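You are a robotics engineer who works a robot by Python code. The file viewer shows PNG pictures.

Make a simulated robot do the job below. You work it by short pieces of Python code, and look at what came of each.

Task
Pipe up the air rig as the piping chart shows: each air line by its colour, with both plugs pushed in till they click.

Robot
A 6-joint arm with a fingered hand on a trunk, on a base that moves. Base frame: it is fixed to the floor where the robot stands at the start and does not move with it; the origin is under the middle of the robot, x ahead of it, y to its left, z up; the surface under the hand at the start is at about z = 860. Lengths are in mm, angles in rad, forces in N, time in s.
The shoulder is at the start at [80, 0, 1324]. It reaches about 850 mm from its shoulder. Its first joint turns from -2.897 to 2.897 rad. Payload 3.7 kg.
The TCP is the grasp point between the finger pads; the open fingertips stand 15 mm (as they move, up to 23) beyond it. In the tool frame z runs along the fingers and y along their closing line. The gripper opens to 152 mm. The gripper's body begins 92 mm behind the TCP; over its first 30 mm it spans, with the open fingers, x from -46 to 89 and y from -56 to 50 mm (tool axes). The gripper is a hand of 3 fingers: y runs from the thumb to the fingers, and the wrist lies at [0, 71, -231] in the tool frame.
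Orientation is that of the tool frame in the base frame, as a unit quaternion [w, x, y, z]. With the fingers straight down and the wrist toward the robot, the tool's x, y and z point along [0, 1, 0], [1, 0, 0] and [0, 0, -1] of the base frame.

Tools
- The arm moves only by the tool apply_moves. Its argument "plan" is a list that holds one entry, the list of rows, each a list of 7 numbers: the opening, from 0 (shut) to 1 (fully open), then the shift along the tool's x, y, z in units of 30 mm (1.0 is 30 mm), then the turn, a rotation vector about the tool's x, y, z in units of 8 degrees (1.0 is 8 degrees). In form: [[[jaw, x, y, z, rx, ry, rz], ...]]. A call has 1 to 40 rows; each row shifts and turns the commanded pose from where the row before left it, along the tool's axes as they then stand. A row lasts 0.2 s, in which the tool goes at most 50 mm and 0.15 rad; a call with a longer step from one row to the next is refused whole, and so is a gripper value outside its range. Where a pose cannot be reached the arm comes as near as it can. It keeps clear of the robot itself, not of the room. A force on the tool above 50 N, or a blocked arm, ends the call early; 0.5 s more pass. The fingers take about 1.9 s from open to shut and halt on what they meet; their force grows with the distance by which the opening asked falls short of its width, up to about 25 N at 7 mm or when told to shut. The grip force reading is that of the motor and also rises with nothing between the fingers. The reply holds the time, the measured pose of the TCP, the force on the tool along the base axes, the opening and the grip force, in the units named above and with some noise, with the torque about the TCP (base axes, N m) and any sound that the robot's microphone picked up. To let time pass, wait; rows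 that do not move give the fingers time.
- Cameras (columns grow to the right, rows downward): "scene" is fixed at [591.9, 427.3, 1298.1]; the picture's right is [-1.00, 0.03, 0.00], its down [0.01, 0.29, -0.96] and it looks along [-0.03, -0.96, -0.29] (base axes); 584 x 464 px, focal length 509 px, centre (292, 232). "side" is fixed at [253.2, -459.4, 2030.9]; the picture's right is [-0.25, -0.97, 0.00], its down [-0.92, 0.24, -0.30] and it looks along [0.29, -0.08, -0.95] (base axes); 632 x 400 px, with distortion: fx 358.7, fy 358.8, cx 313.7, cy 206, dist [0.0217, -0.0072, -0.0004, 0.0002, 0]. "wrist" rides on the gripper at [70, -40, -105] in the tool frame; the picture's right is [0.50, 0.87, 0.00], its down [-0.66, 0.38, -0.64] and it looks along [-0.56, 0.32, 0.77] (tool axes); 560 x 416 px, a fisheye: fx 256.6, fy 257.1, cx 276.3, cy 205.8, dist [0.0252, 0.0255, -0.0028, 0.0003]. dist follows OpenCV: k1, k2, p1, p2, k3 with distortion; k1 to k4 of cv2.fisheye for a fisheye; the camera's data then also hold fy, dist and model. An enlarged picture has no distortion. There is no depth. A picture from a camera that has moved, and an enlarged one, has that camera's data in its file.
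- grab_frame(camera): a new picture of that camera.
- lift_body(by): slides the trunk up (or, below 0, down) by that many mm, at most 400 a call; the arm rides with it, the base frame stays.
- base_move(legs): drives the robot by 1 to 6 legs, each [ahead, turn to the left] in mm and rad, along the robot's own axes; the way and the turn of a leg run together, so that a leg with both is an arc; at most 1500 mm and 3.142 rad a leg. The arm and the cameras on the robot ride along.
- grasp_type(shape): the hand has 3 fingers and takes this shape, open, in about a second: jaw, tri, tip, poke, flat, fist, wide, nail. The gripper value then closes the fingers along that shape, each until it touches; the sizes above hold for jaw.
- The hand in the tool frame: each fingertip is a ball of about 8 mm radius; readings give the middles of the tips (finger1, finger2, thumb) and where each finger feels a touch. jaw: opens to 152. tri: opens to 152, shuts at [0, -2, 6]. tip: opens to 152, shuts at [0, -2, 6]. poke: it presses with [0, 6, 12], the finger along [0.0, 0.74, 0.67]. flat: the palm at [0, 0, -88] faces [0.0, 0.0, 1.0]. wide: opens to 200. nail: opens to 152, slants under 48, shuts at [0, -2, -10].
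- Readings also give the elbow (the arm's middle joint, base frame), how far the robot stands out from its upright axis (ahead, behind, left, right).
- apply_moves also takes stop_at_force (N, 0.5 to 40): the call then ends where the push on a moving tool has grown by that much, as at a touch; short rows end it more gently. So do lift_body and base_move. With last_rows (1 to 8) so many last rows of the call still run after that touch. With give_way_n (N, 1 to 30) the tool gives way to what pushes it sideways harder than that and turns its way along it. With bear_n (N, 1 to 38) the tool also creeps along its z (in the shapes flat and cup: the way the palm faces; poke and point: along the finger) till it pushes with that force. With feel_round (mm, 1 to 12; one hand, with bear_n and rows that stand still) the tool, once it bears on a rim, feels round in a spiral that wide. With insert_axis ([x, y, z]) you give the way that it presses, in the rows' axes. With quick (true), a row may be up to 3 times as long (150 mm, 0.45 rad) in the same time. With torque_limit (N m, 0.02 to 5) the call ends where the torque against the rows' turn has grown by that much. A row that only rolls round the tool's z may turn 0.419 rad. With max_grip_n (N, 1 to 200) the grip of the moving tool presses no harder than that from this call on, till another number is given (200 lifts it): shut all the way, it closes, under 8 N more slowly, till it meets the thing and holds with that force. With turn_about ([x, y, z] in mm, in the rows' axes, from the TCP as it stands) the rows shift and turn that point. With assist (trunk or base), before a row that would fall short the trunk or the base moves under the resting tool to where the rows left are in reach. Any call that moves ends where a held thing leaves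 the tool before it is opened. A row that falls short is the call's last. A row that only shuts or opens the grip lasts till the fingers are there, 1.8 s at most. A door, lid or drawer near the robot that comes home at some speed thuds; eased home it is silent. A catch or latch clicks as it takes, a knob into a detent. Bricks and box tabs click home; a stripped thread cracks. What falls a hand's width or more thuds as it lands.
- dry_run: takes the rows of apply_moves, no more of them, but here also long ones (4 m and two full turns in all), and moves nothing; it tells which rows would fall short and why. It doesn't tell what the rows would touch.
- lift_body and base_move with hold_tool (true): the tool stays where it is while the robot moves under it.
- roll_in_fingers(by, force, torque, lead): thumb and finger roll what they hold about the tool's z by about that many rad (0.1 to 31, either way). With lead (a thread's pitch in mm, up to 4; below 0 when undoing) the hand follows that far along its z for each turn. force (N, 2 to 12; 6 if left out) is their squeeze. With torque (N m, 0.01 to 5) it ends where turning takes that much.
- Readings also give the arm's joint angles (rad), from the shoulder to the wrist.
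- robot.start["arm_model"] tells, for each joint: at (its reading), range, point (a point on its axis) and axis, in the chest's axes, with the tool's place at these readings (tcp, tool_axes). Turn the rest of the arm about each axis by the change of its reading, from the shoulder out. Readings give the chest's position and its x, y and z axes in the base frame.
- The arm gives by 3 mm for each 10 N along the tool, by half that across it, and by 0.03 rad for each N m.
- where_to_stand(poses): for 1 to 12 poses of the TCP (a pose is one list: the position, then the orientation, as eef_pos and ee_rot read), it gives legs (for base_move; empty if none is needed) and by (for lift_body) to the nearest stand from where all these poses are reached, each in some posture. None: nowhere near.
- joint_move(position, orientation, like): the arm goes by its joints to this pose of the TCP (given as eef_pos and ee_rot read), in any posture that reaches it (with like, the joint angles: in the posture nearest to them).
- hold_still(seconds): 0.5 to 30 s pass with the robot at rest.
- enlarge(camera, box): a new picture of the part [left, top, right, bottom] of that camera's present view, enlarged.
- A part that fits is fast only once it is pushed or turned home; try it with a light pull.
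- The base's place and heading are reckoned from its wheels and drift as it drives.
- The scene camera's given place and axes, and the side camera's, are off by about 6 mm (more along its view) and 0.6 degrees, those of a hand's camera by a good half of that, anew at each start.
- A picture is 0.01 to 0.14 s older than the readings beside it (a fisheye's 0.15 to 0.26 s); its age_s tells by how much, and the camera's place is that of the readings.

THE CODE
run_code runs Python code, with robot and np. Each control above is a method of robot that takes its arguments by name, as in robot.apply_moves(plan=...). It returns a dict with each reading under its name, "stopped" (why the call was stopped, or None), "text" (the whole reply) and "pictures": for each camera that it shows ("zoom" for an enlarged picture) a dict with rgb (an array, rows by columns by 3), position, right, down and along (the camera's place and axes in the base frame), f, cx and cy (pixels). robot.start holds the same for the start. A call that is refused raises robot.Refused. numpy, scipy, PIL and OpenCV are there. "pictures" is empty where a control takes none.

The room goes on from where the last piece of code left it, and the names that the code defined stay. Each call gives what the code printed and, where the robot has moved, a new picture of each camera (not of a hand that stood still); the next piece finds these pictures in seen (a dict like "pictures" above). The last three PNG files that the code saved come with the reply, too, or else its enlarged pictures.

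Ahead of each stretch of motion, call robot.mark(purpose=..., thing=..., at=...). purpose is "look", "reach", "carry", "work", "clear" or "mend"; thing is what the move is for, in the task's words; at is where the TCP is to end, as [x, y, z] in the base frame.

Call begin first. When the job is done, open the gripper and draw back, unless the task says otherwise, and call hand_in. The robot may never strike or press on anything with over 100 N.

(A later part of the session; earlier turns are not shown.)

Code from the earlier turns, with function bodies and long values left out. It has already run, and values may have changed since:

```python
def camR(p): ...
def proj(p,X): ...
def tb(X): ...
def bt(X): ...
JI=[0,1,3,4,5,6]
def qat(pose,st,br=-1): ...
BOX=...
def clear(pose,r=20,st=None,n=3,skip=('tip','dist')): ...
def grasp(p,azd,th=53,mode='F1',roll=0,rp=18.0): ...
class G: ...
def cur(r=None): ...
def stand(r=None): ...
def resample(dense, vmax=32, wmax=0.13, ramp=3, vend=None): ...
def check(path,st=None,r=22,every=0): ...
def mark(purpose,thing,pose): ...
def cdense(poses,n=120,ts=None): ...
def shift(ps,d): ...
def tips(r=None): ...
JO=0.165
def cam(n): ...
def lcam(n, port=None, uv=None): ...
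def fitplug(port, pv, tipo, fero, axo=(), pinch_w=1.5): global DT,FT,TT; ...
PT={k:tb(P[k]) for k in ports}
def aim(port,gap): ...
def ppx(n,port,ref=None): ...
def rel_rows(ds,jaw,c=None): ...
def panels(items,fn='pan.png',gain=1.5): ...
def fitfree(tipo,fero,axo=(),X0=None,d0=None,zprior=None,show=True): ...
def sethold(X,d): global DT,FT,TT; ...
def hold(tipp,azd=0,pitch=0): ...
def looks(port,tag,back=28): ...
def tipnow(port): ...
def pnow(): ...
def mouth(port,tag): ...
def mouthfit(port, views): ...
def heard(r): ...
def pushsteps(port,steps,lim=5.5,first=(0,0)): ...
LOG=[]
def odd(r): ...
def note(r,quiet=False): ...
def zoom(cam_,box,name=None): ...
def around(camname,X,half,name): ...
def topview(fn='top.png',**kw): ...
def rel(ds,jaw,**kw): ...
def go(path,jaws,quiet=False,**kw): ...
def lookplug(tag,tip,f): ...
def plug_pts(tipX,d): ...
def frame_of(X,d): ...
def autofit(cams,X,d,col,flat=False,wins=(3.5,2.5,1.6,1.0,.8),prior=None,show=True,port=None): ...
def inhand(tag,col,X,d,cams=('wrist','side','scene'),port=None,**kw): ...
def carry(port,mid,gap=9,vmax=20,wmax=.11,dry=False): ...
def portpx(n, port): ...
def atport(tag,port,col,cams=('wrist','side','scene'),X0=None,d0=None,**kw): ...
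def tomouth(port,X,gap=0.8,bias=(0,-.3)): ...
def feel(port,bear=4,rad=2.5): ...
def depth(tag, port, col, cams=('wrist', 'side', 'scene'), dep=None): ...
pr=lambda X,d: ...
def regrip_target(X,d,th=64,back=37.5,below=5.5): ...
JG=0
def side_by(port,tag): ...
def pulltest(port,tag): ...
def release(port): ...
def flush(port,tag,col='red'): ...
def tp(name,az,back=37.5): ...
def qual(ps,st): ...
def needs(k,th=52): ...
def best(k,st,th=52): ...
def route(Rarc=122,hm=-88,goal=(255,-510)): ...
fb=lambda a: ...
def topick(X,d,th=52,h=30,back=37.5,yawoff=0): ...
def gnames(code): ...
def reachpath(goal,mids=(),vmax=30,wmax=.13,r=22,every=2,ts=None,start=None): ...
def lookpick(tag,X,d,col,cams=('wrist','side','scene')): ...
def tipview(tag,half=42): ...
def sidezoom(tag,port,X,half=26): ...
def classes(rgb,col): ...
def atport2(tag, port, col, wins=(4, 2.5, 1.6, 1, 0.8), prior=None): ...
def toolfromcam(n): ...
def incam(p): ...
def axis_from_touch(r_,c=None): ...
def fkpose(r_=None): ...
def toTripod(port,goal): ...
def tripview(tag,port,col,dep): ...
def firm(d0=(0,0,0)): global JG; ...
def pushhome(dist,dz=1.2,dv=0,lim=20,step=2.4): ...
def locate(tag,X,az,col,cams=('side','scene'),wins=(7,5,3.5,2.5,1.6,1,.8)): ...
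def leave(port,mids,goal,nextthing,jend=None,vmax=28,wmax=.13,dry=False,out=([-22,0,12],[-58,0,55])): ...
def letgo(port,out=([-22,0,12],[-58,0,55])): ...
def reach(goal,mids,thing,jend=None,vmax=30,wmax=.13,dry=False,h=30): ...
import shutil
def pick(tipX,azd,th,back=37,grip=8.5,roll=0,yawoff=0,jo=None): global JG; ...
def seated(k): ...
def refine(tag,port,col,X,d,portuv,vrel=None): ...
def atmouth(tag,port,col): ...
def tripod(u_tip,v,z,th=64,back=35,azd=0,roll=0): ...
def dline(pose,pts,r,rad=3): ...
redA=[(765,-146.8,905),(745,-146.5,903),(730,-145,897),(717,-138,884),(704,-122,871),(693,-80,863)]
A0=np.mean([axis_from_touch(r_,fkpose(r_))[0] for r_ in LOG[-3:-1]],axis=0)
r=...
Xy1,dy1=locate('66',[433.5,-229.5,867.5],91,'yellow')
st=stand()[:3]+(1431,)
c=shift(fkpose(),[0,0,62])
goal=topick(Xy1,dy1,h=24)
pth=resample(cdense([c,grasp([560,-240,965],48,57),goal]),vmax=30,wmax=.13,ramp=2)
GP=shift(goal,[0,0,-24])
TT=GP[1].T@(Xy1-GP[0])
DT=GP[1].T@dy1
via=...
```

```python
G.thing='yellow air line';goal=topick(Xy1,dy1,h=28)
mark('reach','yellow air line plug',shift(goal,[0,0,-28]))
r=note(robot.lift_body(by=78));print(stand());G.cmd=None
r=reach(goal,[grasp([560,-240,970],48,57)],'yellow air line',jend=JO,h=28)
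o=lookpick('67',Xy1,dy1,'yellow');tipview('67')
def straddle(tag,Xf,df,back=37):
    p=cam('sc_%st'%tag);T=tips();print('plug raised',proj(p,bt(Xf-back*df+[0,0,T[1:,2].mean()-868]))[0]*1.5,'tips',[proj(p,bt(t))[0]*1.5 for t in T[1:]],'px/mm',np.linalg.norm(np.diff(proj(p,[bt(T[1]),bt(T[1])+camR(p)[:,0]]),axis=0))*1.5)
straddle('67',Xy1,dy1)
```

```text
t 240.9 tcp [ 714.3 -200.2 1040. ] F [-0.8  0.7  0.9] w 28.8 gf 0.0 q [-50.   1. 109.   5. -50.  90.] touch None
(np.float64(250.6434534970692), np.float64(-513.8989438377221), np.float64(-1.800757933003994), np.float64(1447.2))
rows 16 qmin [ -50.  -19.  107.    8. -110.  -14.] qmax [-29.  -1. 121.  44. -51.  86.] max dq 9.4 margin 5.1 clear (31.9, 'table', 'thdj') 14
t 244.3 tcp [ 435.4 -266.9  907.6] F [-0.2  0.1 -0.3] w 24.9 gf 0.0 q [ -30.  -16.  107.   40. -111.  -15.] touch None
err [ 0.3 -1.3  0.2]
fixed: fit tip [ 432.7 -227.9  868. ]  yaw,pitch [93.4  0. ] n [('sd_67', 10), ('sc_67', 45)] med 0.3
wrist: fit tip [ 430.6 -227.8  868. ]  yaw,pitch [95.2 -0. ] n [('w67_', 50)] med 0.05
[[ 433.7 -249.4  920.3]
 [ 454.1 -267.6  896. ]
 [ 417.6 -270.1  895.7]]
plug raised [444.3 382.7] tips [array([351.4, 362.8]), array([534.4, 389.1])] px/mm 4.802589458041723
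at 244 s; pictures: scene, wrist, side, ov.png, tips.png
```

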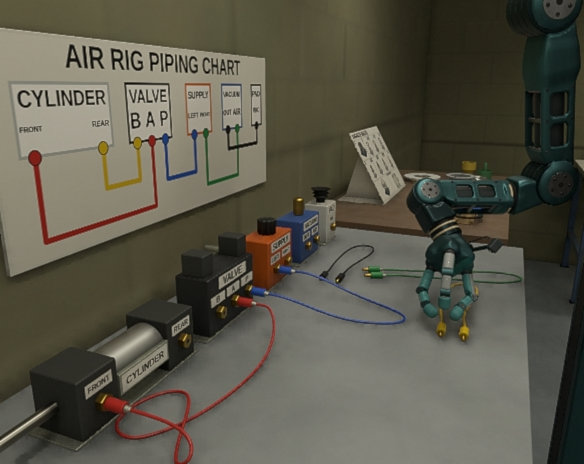

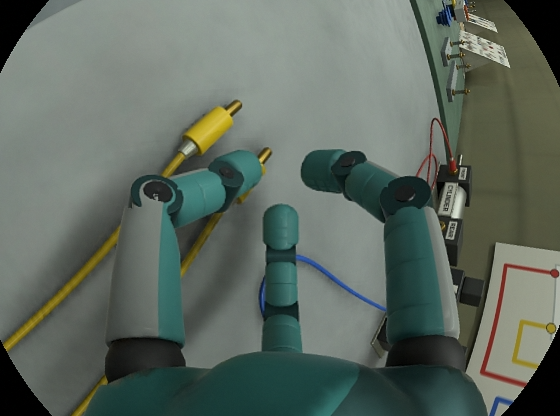

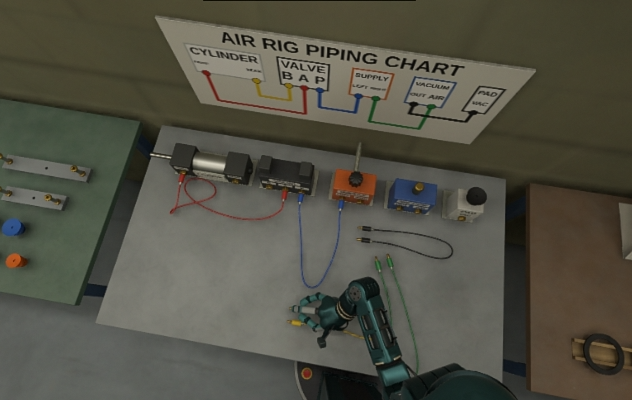

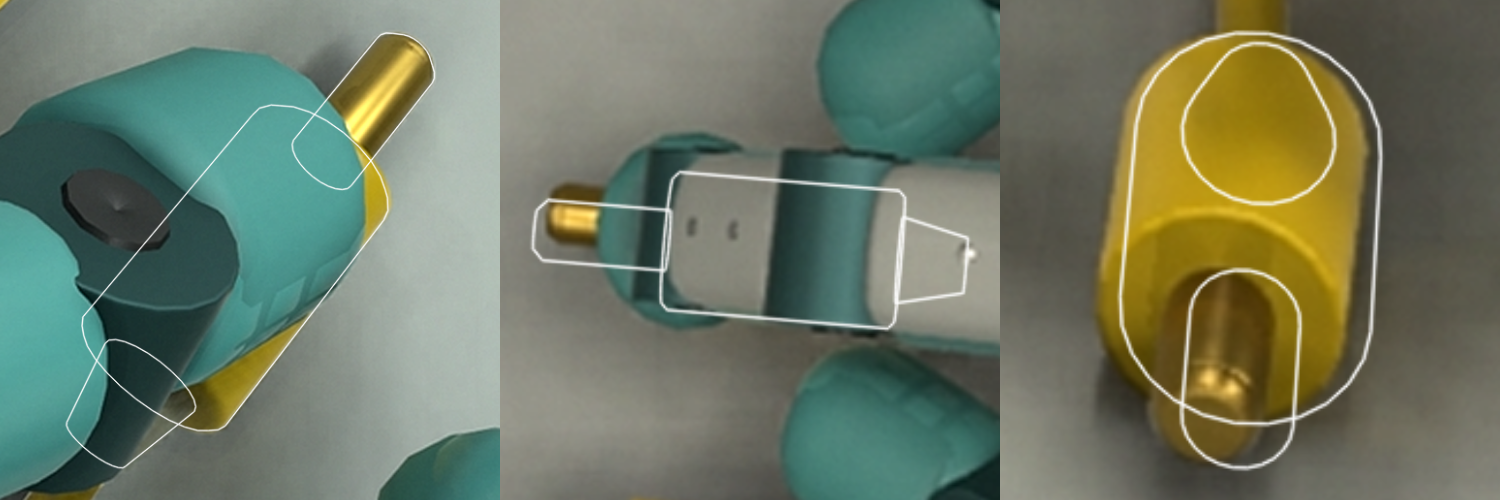

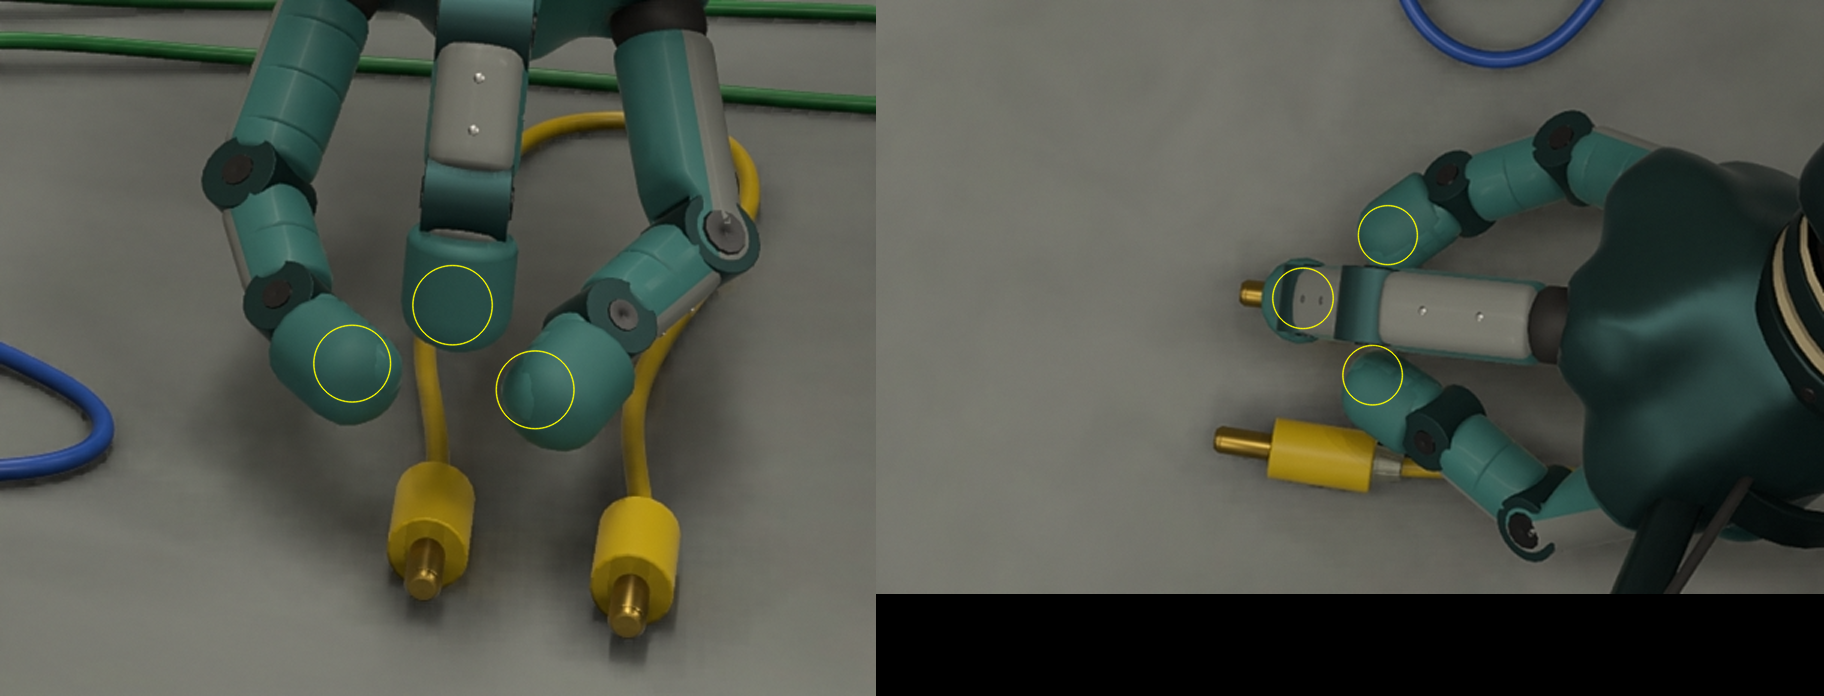

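```python
Xp=np.array([434.0,-228.3,868]);res_=pick(Xp,94,52,back=36.5)
if res_:
    pin,f=res_;X,d=inhand('68','yellow',Xp,f,cams=('wrist','scene'),flat=True)
```

```text
>> ["stopped in row 9: the force on the tool changed by as much as was asked; the commanded pose now lies on the row's line, as far along as the tool got"]
down [[434.7, -247.1, 894.8], [455.0, -265.3, 870.5], [419.1, -267.6, 870.5]] pin [ 436.5 -264.7  869.3] [None, None, [-5.0, -21.5, 15.7]] 25.0 0.0
t 247.7 tcp [ 436.2 -264.1  878.7] F [1.8 0.1 1.8] w 19.6 gf 8.4 q [ -30.  -15.  100.   39. -105.  -18.] touch [None, [-10.6, 1.8, 4.8], [-3.8, -13.3, 7.7]]
t 248.2 tcp [ 436.  -264.3  878.7] F [ 0.7 -0.5  2.6] w 18.5 gf 9.0 q [ -30.  -15.  100.   39. -106.  -18.] touch [[2.4, 1.9, 9.0], [-10.9, 1.5, 5.2], [-4.1, -11.6, 7.2]]
[[5.6, 2.6, 0.8], [-13.0, 8.2, 5.0], [0.1, -16.6, 4.8]] [[435.2, -259.9, 883.1], [449.6, -263.8, 870.0], [421.7, -266.5, 869.3]]
fit tip [ 433.1 -228.4  869.6]  yaw,pitch [93.7 -0. ] n [('w68_', 42), ('sc_68', 9)] med 0.22
theta eff 52.0 pinch behind tip 36.8 pinch off axis [ 0.1  0.  -0. ]
at 248 s; pictures: scene, wrist, side, ov.png
```

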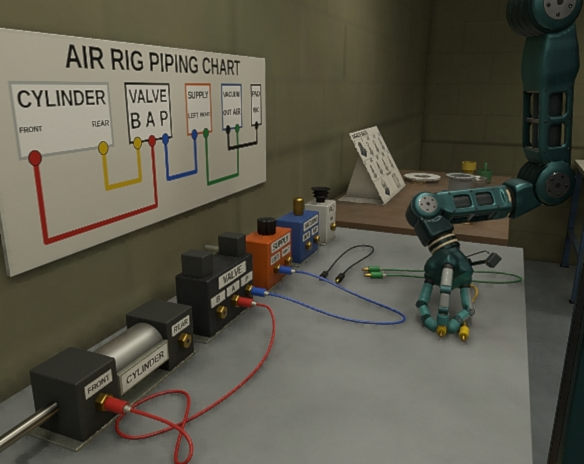

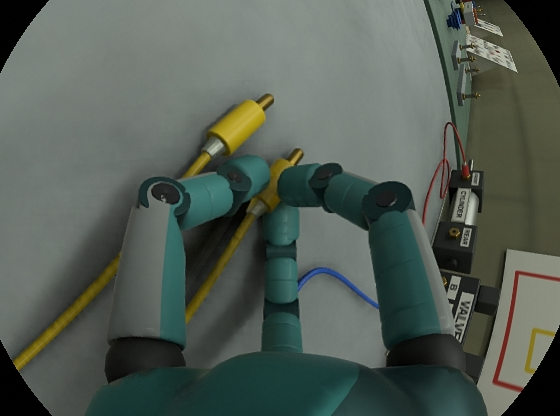

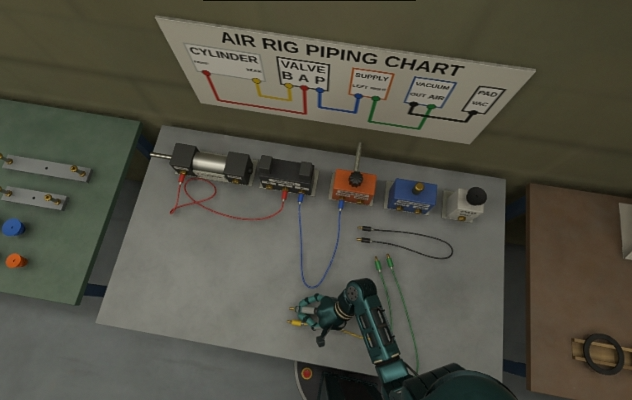

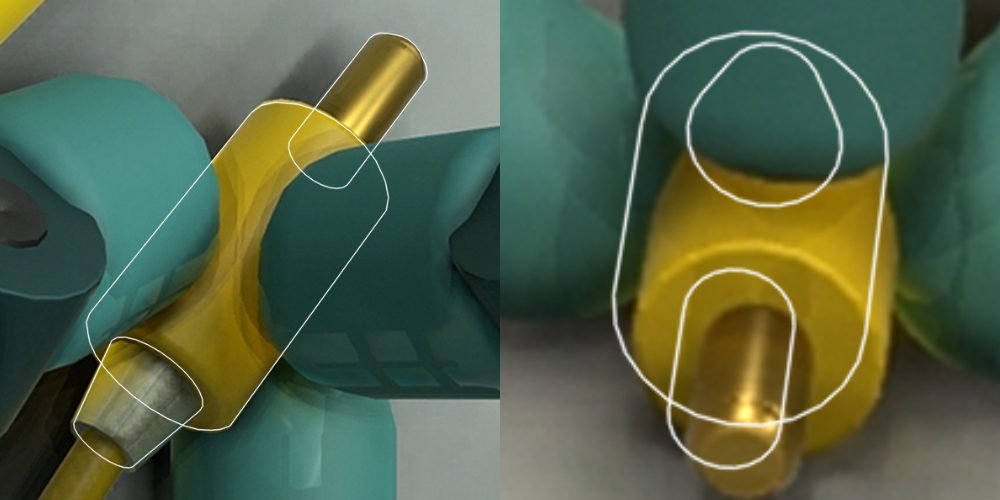

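```python
def carry2(port,mid,gap=10,up=0,vmax=20,wmax=.11,dry=False,lift=16):
    G.cmd=None;c=cur();goal=hold(PT[port]+[-gap,0,up])
    via=[c,shift(c,[0,0,lift])]+mid+[hold(PT[port]+[-gap-16,0,up+1]),goal]
    path=resample(cdense(via),vmax=vmax,wmax=wmax)+[goal]+([goal] if up==0 else [])
    ok=check(path,r=15,every=3 if dry else 0)
    if dry or not ok: return path
    mark('carry',G.thing+' plug to '+port,shift(goal,[0,0,-up]))
    r=go(path,JG);print(r['fingertips'],'lag',cur()[0]-goal[0]);return r
mid=[hold([488,-190,910],76),hold([598,-128,945],42),hold([712,-95,952],10)]
path=carry2('B',mid,gap=11,up=46,dry=True)
st=stand()[:3]+(stand()[3]-46,)
for th,az,ro in ((62,0,-12),(62,-3,-10)):
    g=tripod(827,PT['B'][1],904.5,th,35,az,ro);print(np.degrees(qat(g,st)[JI]).round(0))
```

```text
rows 24 qmin [ -60.  -16.   66.   -2. -108.  -17.] qmax [-30.  26. 110.  44. -48. 101.] max dq 7.2 margin 6.8 clear (10.8, 'table', 'f2dj') 0
   0 [ 436.  -264.3  884.2] [ -30.  -15.  101.   39. -106.  -17.] (10.8, 'table', 'f2dj')
   3 [ 458.8 -243.5  911. ] [ -34.  -15.  107.   43. -103.   -3.] (37.6, 'table', 'f2dj')
   6 [ 500.3 -207.4  929. ] [-41. -14. 109.  43. -89.  17.] (55.7, 'table', 'thdj')
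   9 [ 542.7 -172.4  947.3] [-50.  -9. 110.  37. -77.  38.] (73.9, 'table', 'thdj')
   12 [ 590.5 -141.1  956.2] [-56.  -2. 104.  26. -67.  60.] (82.8, 'table', 'thdj')
   15 [ 641.5 -114.1  960.1] [-60.   7.  94.  12. -59.  80.] (75.3, 'hoseA', 'f2tip')
   18 [696.7 -97.2 961.1] [-60.  18.  79.   1. -53.  96.] (47.8, 'hoseA', 'f2tip')
   21 [743.2 -92.3 960.6] [-57.  26.  67.  -1. -49.  99.] (43.8, 'valve', 'f1tip')
[-58.  36.  42. -19. -39. 103.]
[-58.  37.  39. -23. -37. 110.]
at 248 s; pictures: none, as the robot has not moved
```

```python
r=carry2('B',mid,gap=11,up=46)
if not r['stopped']:
    r=note(robot.lift_body(by=-45));G.cmd=None;print(stand(),tipnow('B'))
    X,d=atport('69','B','yellow');G.wshift=G.cs['w69_']['position']-cam('w69_')['position'];print(tb(G.wshift))
    sidezoom('69','B',X)
```

```text
rows 24 qmin [ -60.  -16.   66.   -2. -108.  -17.] qmax [-30.  26. 110.  44. -48. 101.] max dq 7.2 margin 6.8 clear (10.8, 'table', 'f2dj') 0
t 253.5 tcp [748.8 -93.9 959.2] F [0.7 0.3 0. ] w 17.8 gf 8.5 q [-56.  26.  66.  -0. -48.  98.] touch [None, [-12.1, 1.8, 6.5], [-3.8, -11.0, 5.8]]
[[4.9, 2.4, 0.6], [-13.9, 7.7, 6.2], [-0.1, -15.4, 5.2]] lag [ 0.1 -1.6 -0.9]
t 254.6 tcp [749.9 -93.7 916.3] F [-0.3 -0.9 -0.9] w 17.7 gf 8.4 q [-56.  26.  66.  -0. -48.  98.] touch [None, [-11.6, 1.9, 6.0], [-3.6, -11.5, 4.8]]
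(np.float64(250.60119163246924), np.float64(-513.8083130769368), np.float64(-1.800757933003994), np.float64(1402.2)) [-9.8 -1.6  2.1]
w69_ port px [358.3 195.5] score 0.79 shift mm [-0.2  0.2]
sd_69 port px [326.9 155.3] score 0.06 shift mm [0.2 0.5]
sc_69 port px [216.9 222.1] score 0.51 shift mm [0.2 0.2]
fit tip [787.  -96.1 903.7] rel [-8.7 -4.4 -1.3] yaw,pitch [-0.3 -0. ] n [('w69_', 42), ('sd_69', 27), ('sc_69', 42)] med 0.4
theta eff 51.9 pinch behind tip 37.5 pinch off axis [0.  2.1 2.7]
[0.2 0.1 0.2]
port [324.3 192.3] tip [334.1 225.9] px/mm 3.626141812865089 (396, 632, 3)
at 255 s; pictures: scene, wrist, side, ov.png, sz.png
```

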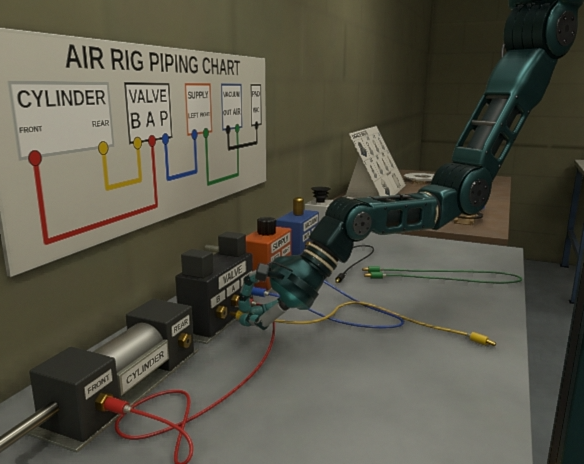

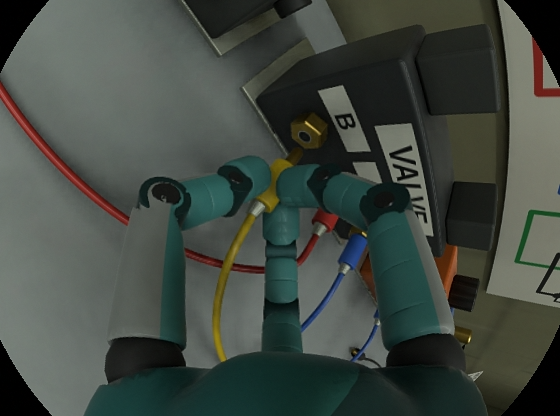

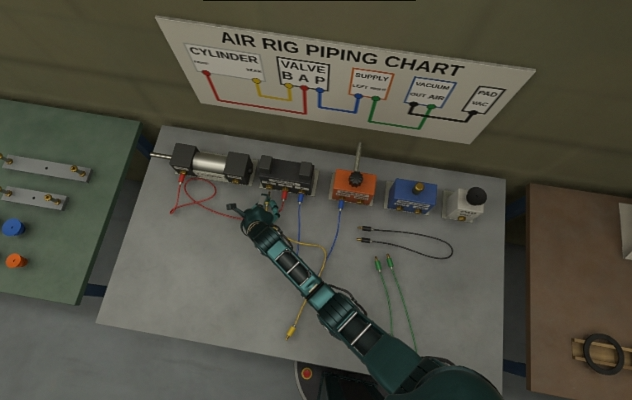

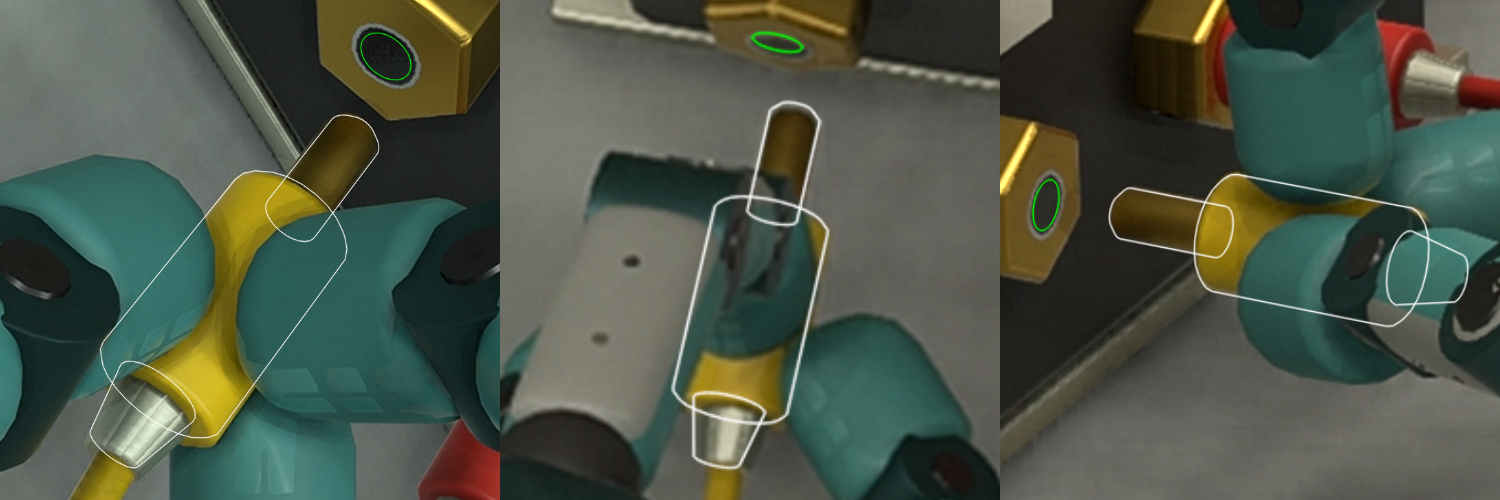

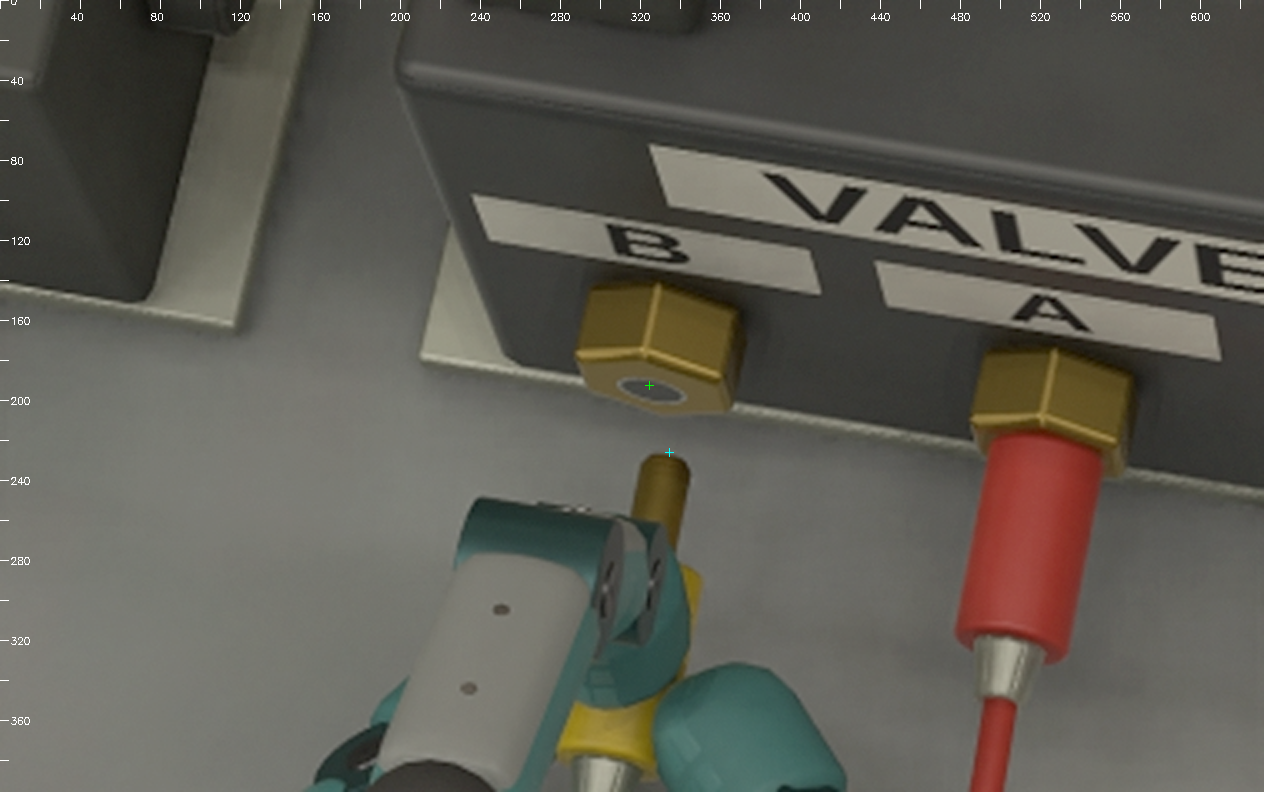

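```python
X,d=refine('69','B','yellow',X,d,(325.8,194.8))
shutil.copy('ov.png','fl.png')
r=tomouth('B',X,gap=1.5,bias=(0,0))
X,d=atmouth('70','B','yellow')
```

```text
fit tip [786.7 -95.7 904.1] rel [-8.9 -4.  -1. ] yaw,pitch [0.7 0.6] n [('w69_', 41), ('sc_69', 39), ('sd_69z', 43)] med 0.23
theta eff 51.3 pinch behind tip 37.2 pinch off axis [-0.1  2.3  2.8]
t 255.9 tcp [757.4 -89.9 915.8] F [ 0.4 -0.   0.7] w 17.7 gf 8.7 q [-56.  28.  63.  -0. -48.  98.] touch [None, [-11.9, 2.7, 6.0], [-4.4, -11.3, 6.4]]
tip [-1.5 -0.4 -1.7] [0.3 0.3]
port score 0.36 [-0.  -0.3]
wshift [-0.2 -0.2  0. ] before [0.2 0.1 0.2]
fit tip [794.5 -91.6 904.7] rel [-1.2  0.1 -0.3] yaw,pitch [0.5 1. ] n [('w70_', 29), ('sd_70', 43), ('sc_70', 33)] med 0.24
theta eff 50.6 pinch behind tip 37.5 pinch off axis [-0.   1.9  1.9]
at 256 s; pictures: scene, wrist, side, fl.png, ov.png
```

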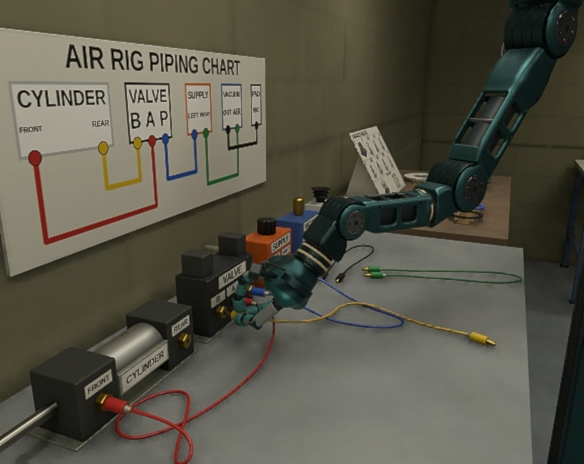

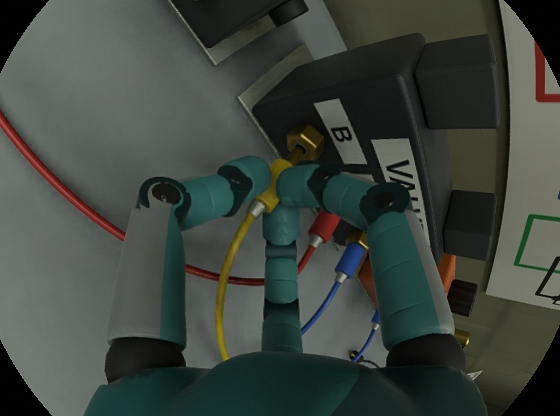

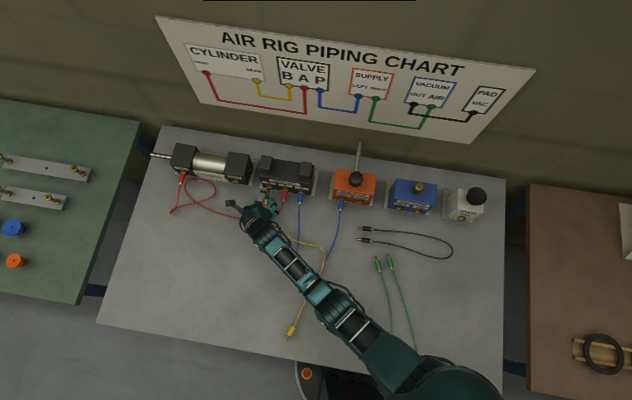

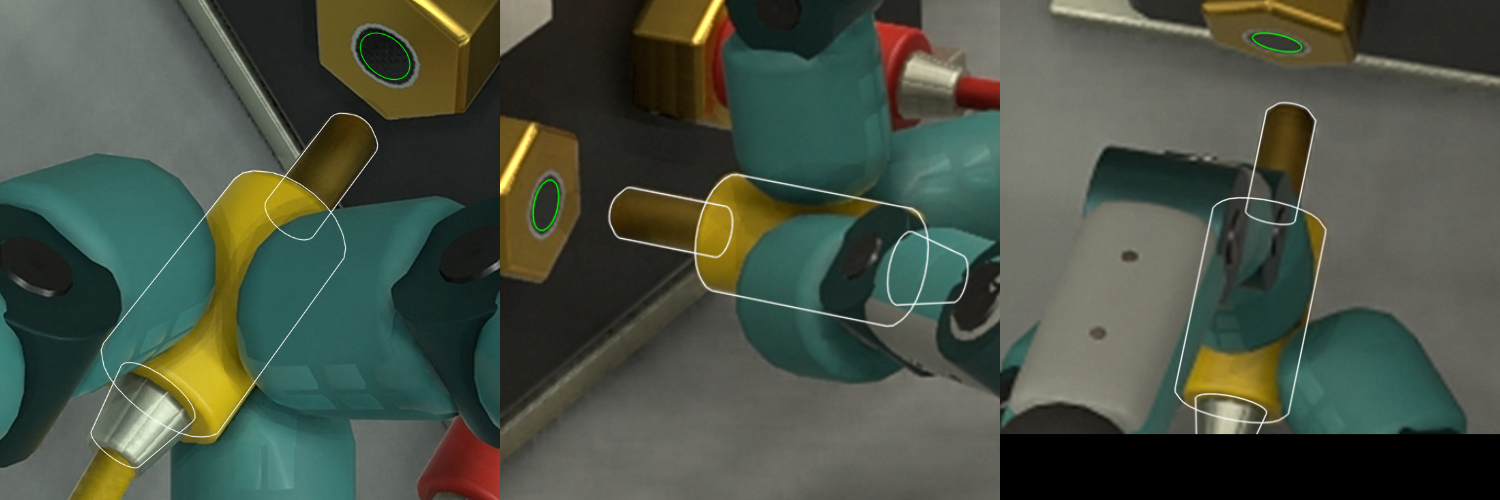

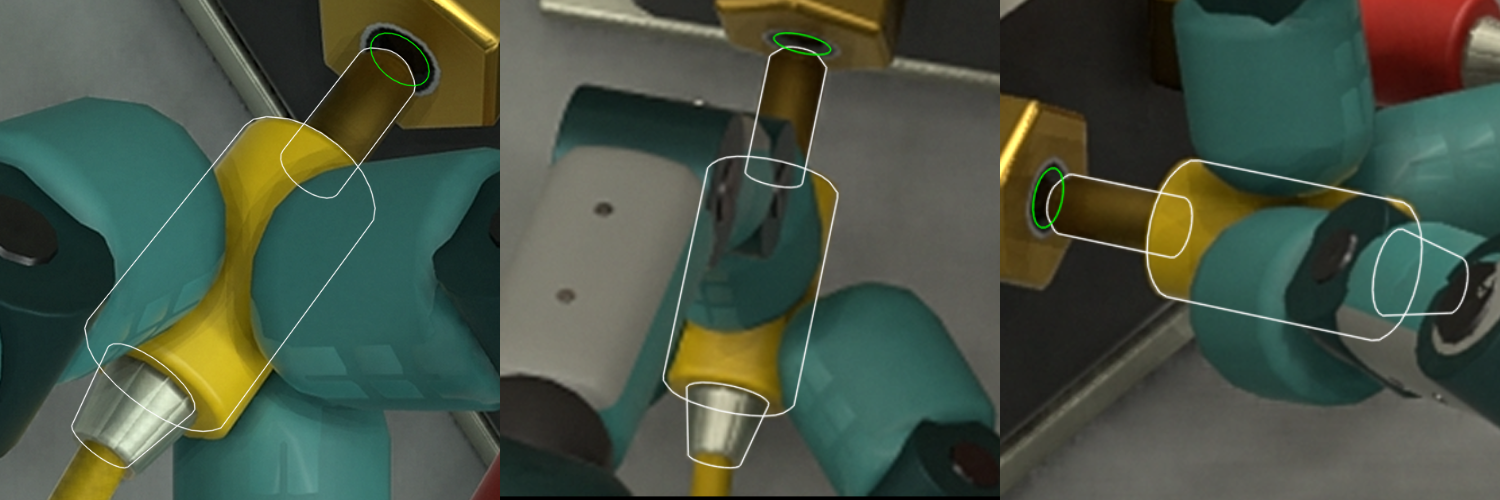

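```python
def startin(port,col,tag,X,more=5.6):
    global A0
    e=X-PT[port];dv,dz=-e[1],-e[2]-.1;g=-e[0]
    r=rel([[.3*g,dv,dz],[g+.6,dv,dz],[g+2.1,dv,dz]]+[[g+3.6,dv,dz]]*3,JG);print(r['fingertips'],tipnow(port))
    Fu=-tb(r['mean force'])[0];A0=np.mean([axis_from_touch(r_,fkpose(r_))[0] for r_ in LOG[-2:]],axis=0);print('A0',A0)
    if Fu<2.0:
        r=rel([[more/3,0,0],[more*2/3,0,0]]+[[more,0,0]]*3,JG);print(r['fingertips'],tipnow(port))
    else: print('ON THE RIM?')
    return tripview(tag,port,col,6.5 if Fu<2 else 1)
X,d=startin('B','yellow','71',X,more=6.5)
```

```text
t 257.6 tcp [760.9 -88.6 916.3] F [ 0.   0.1 -0.4] w 18.2 gf 2.8 q [-55.  29.  62.   0. -47.  98.] touch [None, [-12.0, 2.3, 7.1], [-3.4, -12.2, 6.5]]
[[10.9, 5.7, 4.7], [-13.9, 7.7, 6.2], [-0.6, -15.5, 5.2]] [2.3 1.4 0.2]
A0 [758.8 -89.1 904.4]
t 259.1 tcp [768.2 -88.8 916.9] F [-2.  -0.1  0.7] w 15.6 gf 4.0 q [-55.  30.  60.   1. -47.  97.] touch [None, [-12.2, 0.3, 11.5], [-5.6, -9.7, 6.9]]
[[6.5, 4.2, 1.9], [-11.8, 7.5, 5.3], [-0.3, -12.8, 5.2]] [9.5 1.1 0.7]
fit tip [801.1 -91.1 906.4] rel [5.4 0.6 1.4] yaw,pitch [ 6.3 14.7] n [('w71_', 31), ('sc_71', 26), ('sd_71', 15)] med 0.28
at 259 s; pictures: scene, wrist, side, ov.png
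```

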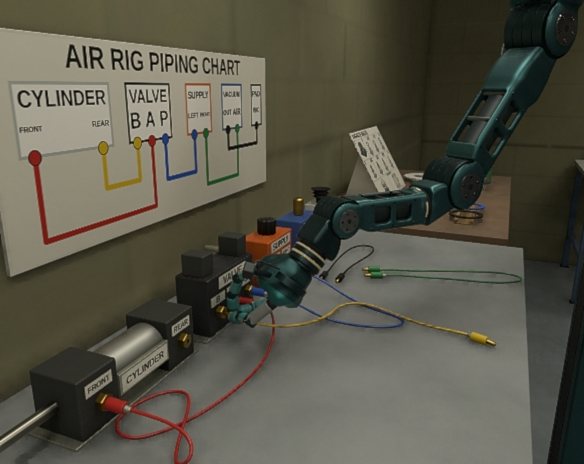

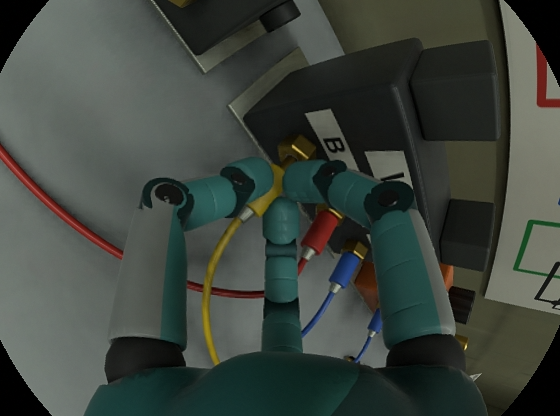

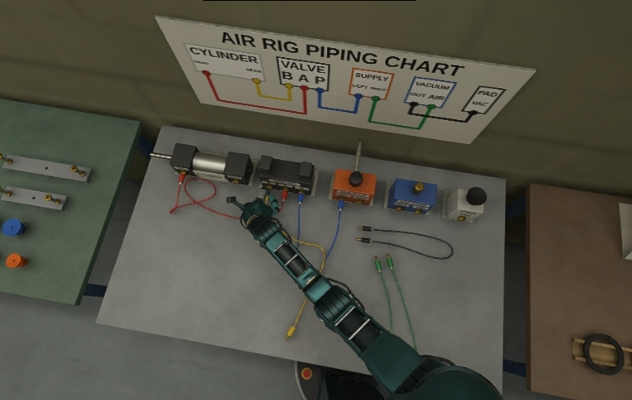

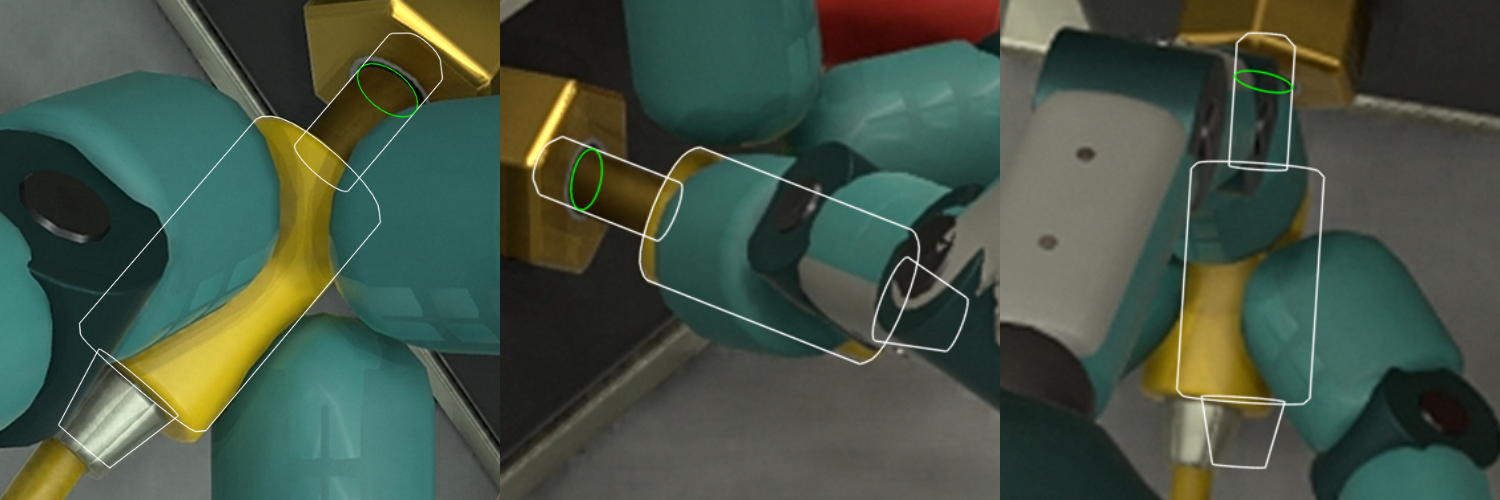

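```python
r=rel([[.6,0,1.5],[1.6,0,3],[3,0,4],[3,0,4],[3,0,4]],JG);print(r['fingertips'],tipnow('B'))
X,d=tripview('72','B','yellow',6.5)
```

```text
t 260.6 tcp [771.2 -90.8 921.1] F [-1.  -0.4  0.7] w 14.3 gf 5.0 q [-54.  30.  61.   1. -48.  96.] touch [None, [-10.7, 1.1, 13.6], [-5.0, -11.2, 11.6]]
[[9.5, 5.0, 3.1], [-9.4, 6.7, 3.7], [-0.5, -12.6, 4.1]] [12.6 -0.8  5. ]
fit tip [800.6 -90.3 906. ] rel [4.9 1.4 1. ] yaw,pitch [ 1.9 10.3] n [('w72_', 37), ('sc_72', 12), ('sd_72', 18)] med 0.35
at 261 s; pictures: scene, wrist, side, ov.png
```

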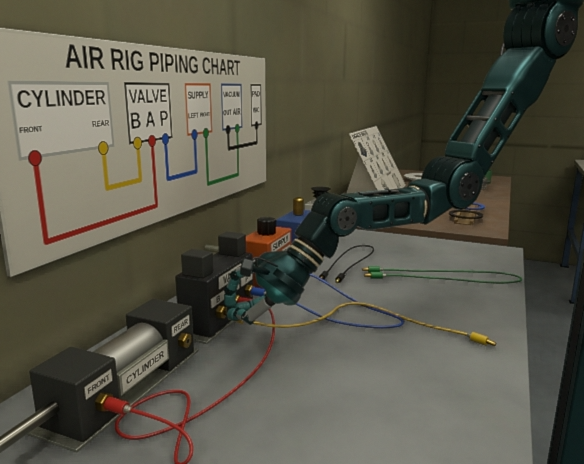

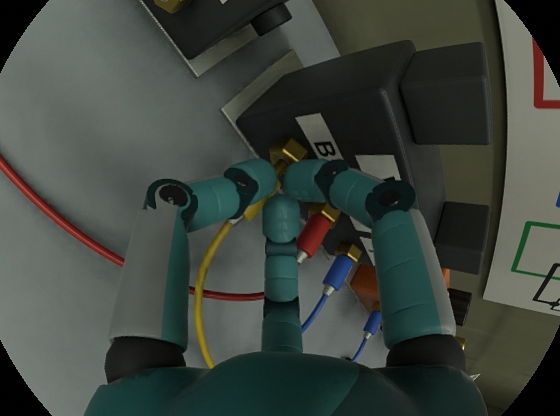

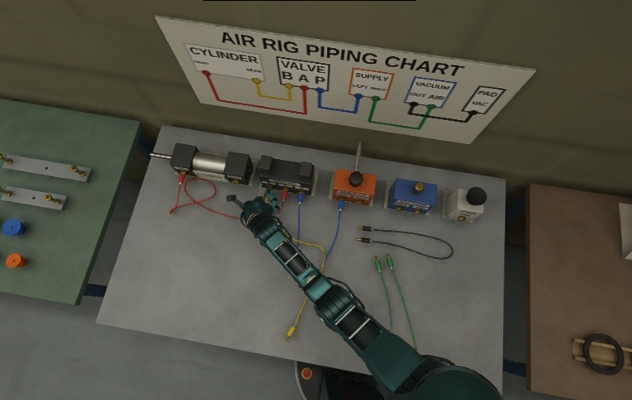

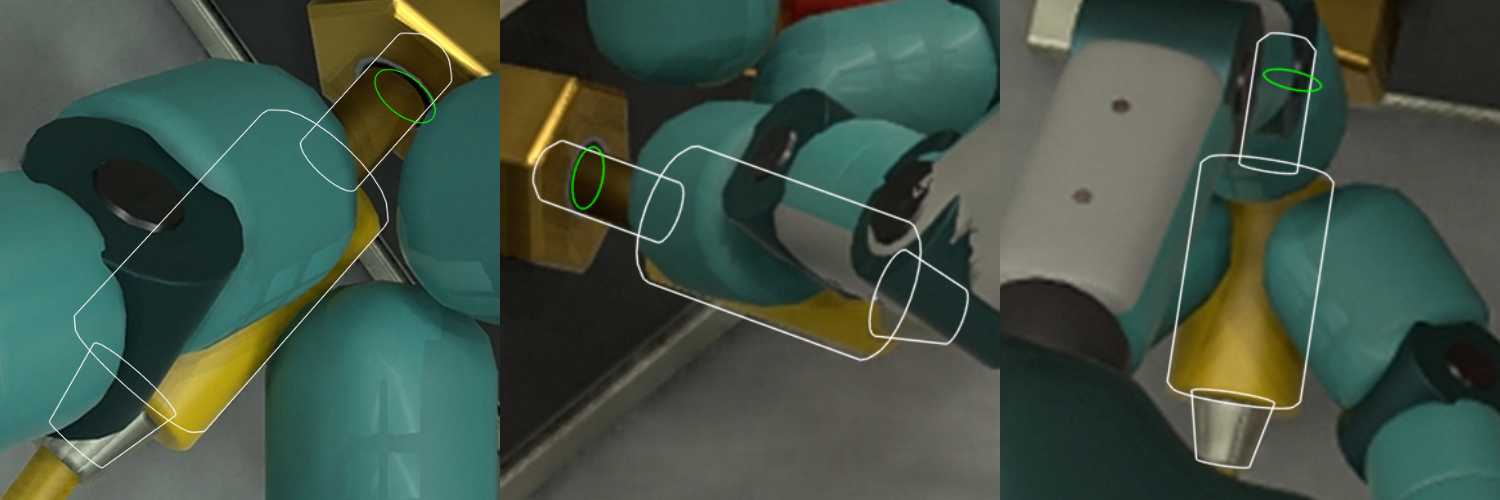

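```python
goal=tripod(PT['B'][0]+4.8,-89.4,A0[2]-2.8,62,35,-2,-12)
r=toTripod('B',goal)
X,d=tripview('73','B','yellow',4.5);print(tips())
```

```text
t 263.1 tcp [757.9 -88.3 904.3] F [0.1 0.4 0.6] w 26.5 gf 0.0 q [-61.  34.  45. -23. -42. 110.] touch None
err [-1.3  0.1 -0.4]
fit tip [799.6 -91.8 905.7] rel [ 3.9 -0.   0.7] yaw,pitch [1.3 6.8] n [('w73_', 53), ('sc_73', 13), ('sd_73', 76)] med 0.28
[[ 773.7  -85.9  920.8]
 [ 757.4 -109.1  896.2]
 [ 758.3  -72.2  888.6]]
at 263 s; pictures: scene, wrist, side, ov.png
```

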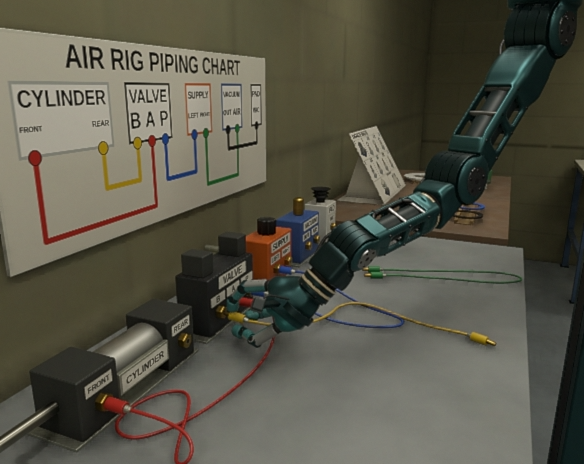

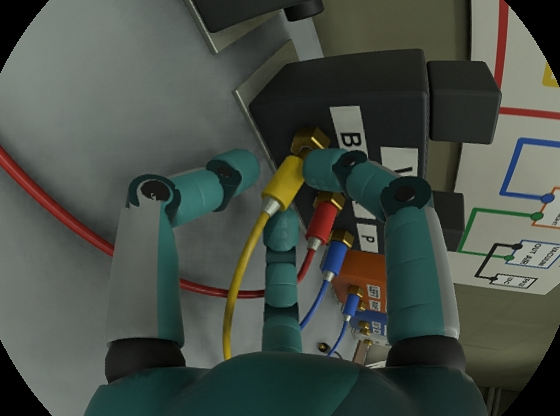

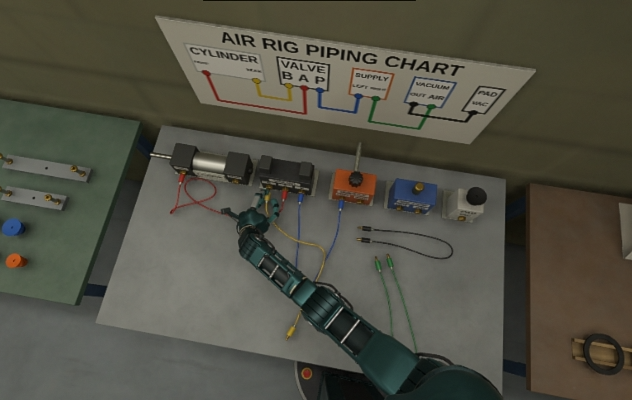

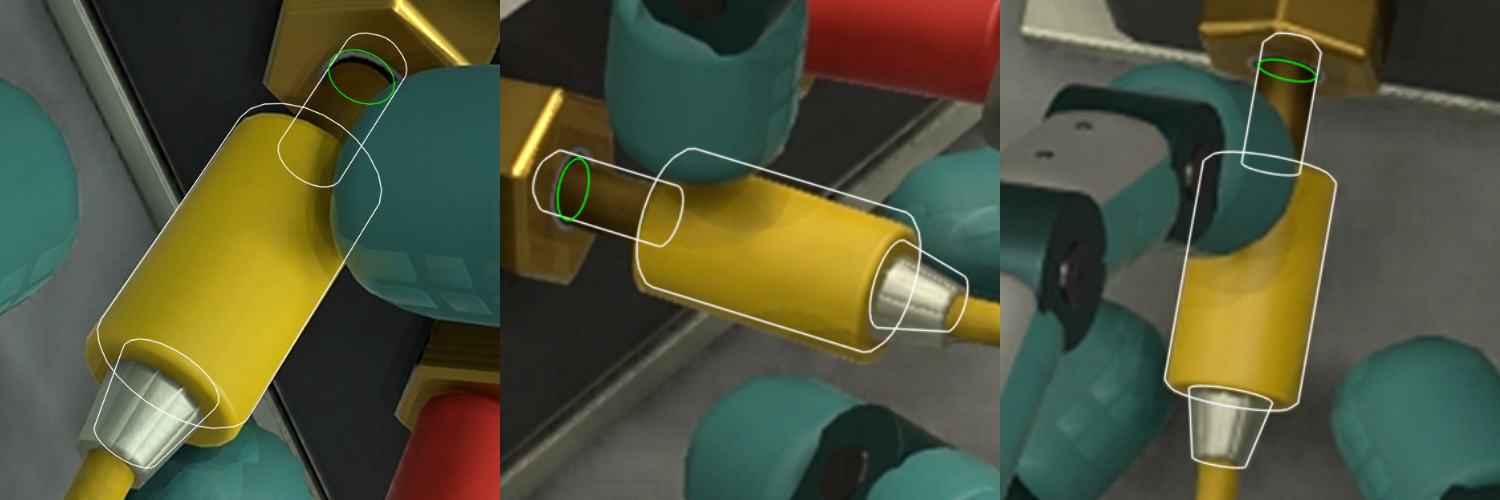

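```python
r=firm((0,0,0))
if all(r['touch']):
    r=pushhome(25.5,dz=2.2,lim=21)
flush('B','74')
```

```text
t 264.5 tcp [759.3 -87.1 906.4] F [-0.1  0.4  1.6] w 14.5 gf 19.0 q [-61.  34.  45. -24. -41. 111.] touch [[10.2, 6.1, 12.7], [-9.4, 4.1, 5.5], [-2.3, -8.3, 5.0]]
[[12.8, 7.2, 5.1], [-12.5, 6.6, 6.4], [-0.7, -14.0, 5.7]]
t 267.4 tcp [772.8 -86.8 909. ] F [-6.  -2.9  6. ] w 14.8 gf 19.4 q [-60.  37.  40. -23. -39. 110.] touch [[8.7, 5.7, 11.2], [-8.9, 4.4, 5.3], [-1.0, -9.2, 5.2]]
  >> ['heard: snap', "stopped in row 12: the force on the tool changed by as much as was asked; the commanded pose now lies on the row's line, as far along as the tool got"]
heard snap [[10.9, 6.0, 5.1], [-13.0, 7.5, 5.2], [0.8, -13.0, 4.8]]
at 267 s; pictures: scene, wrist, side, ov.png
```

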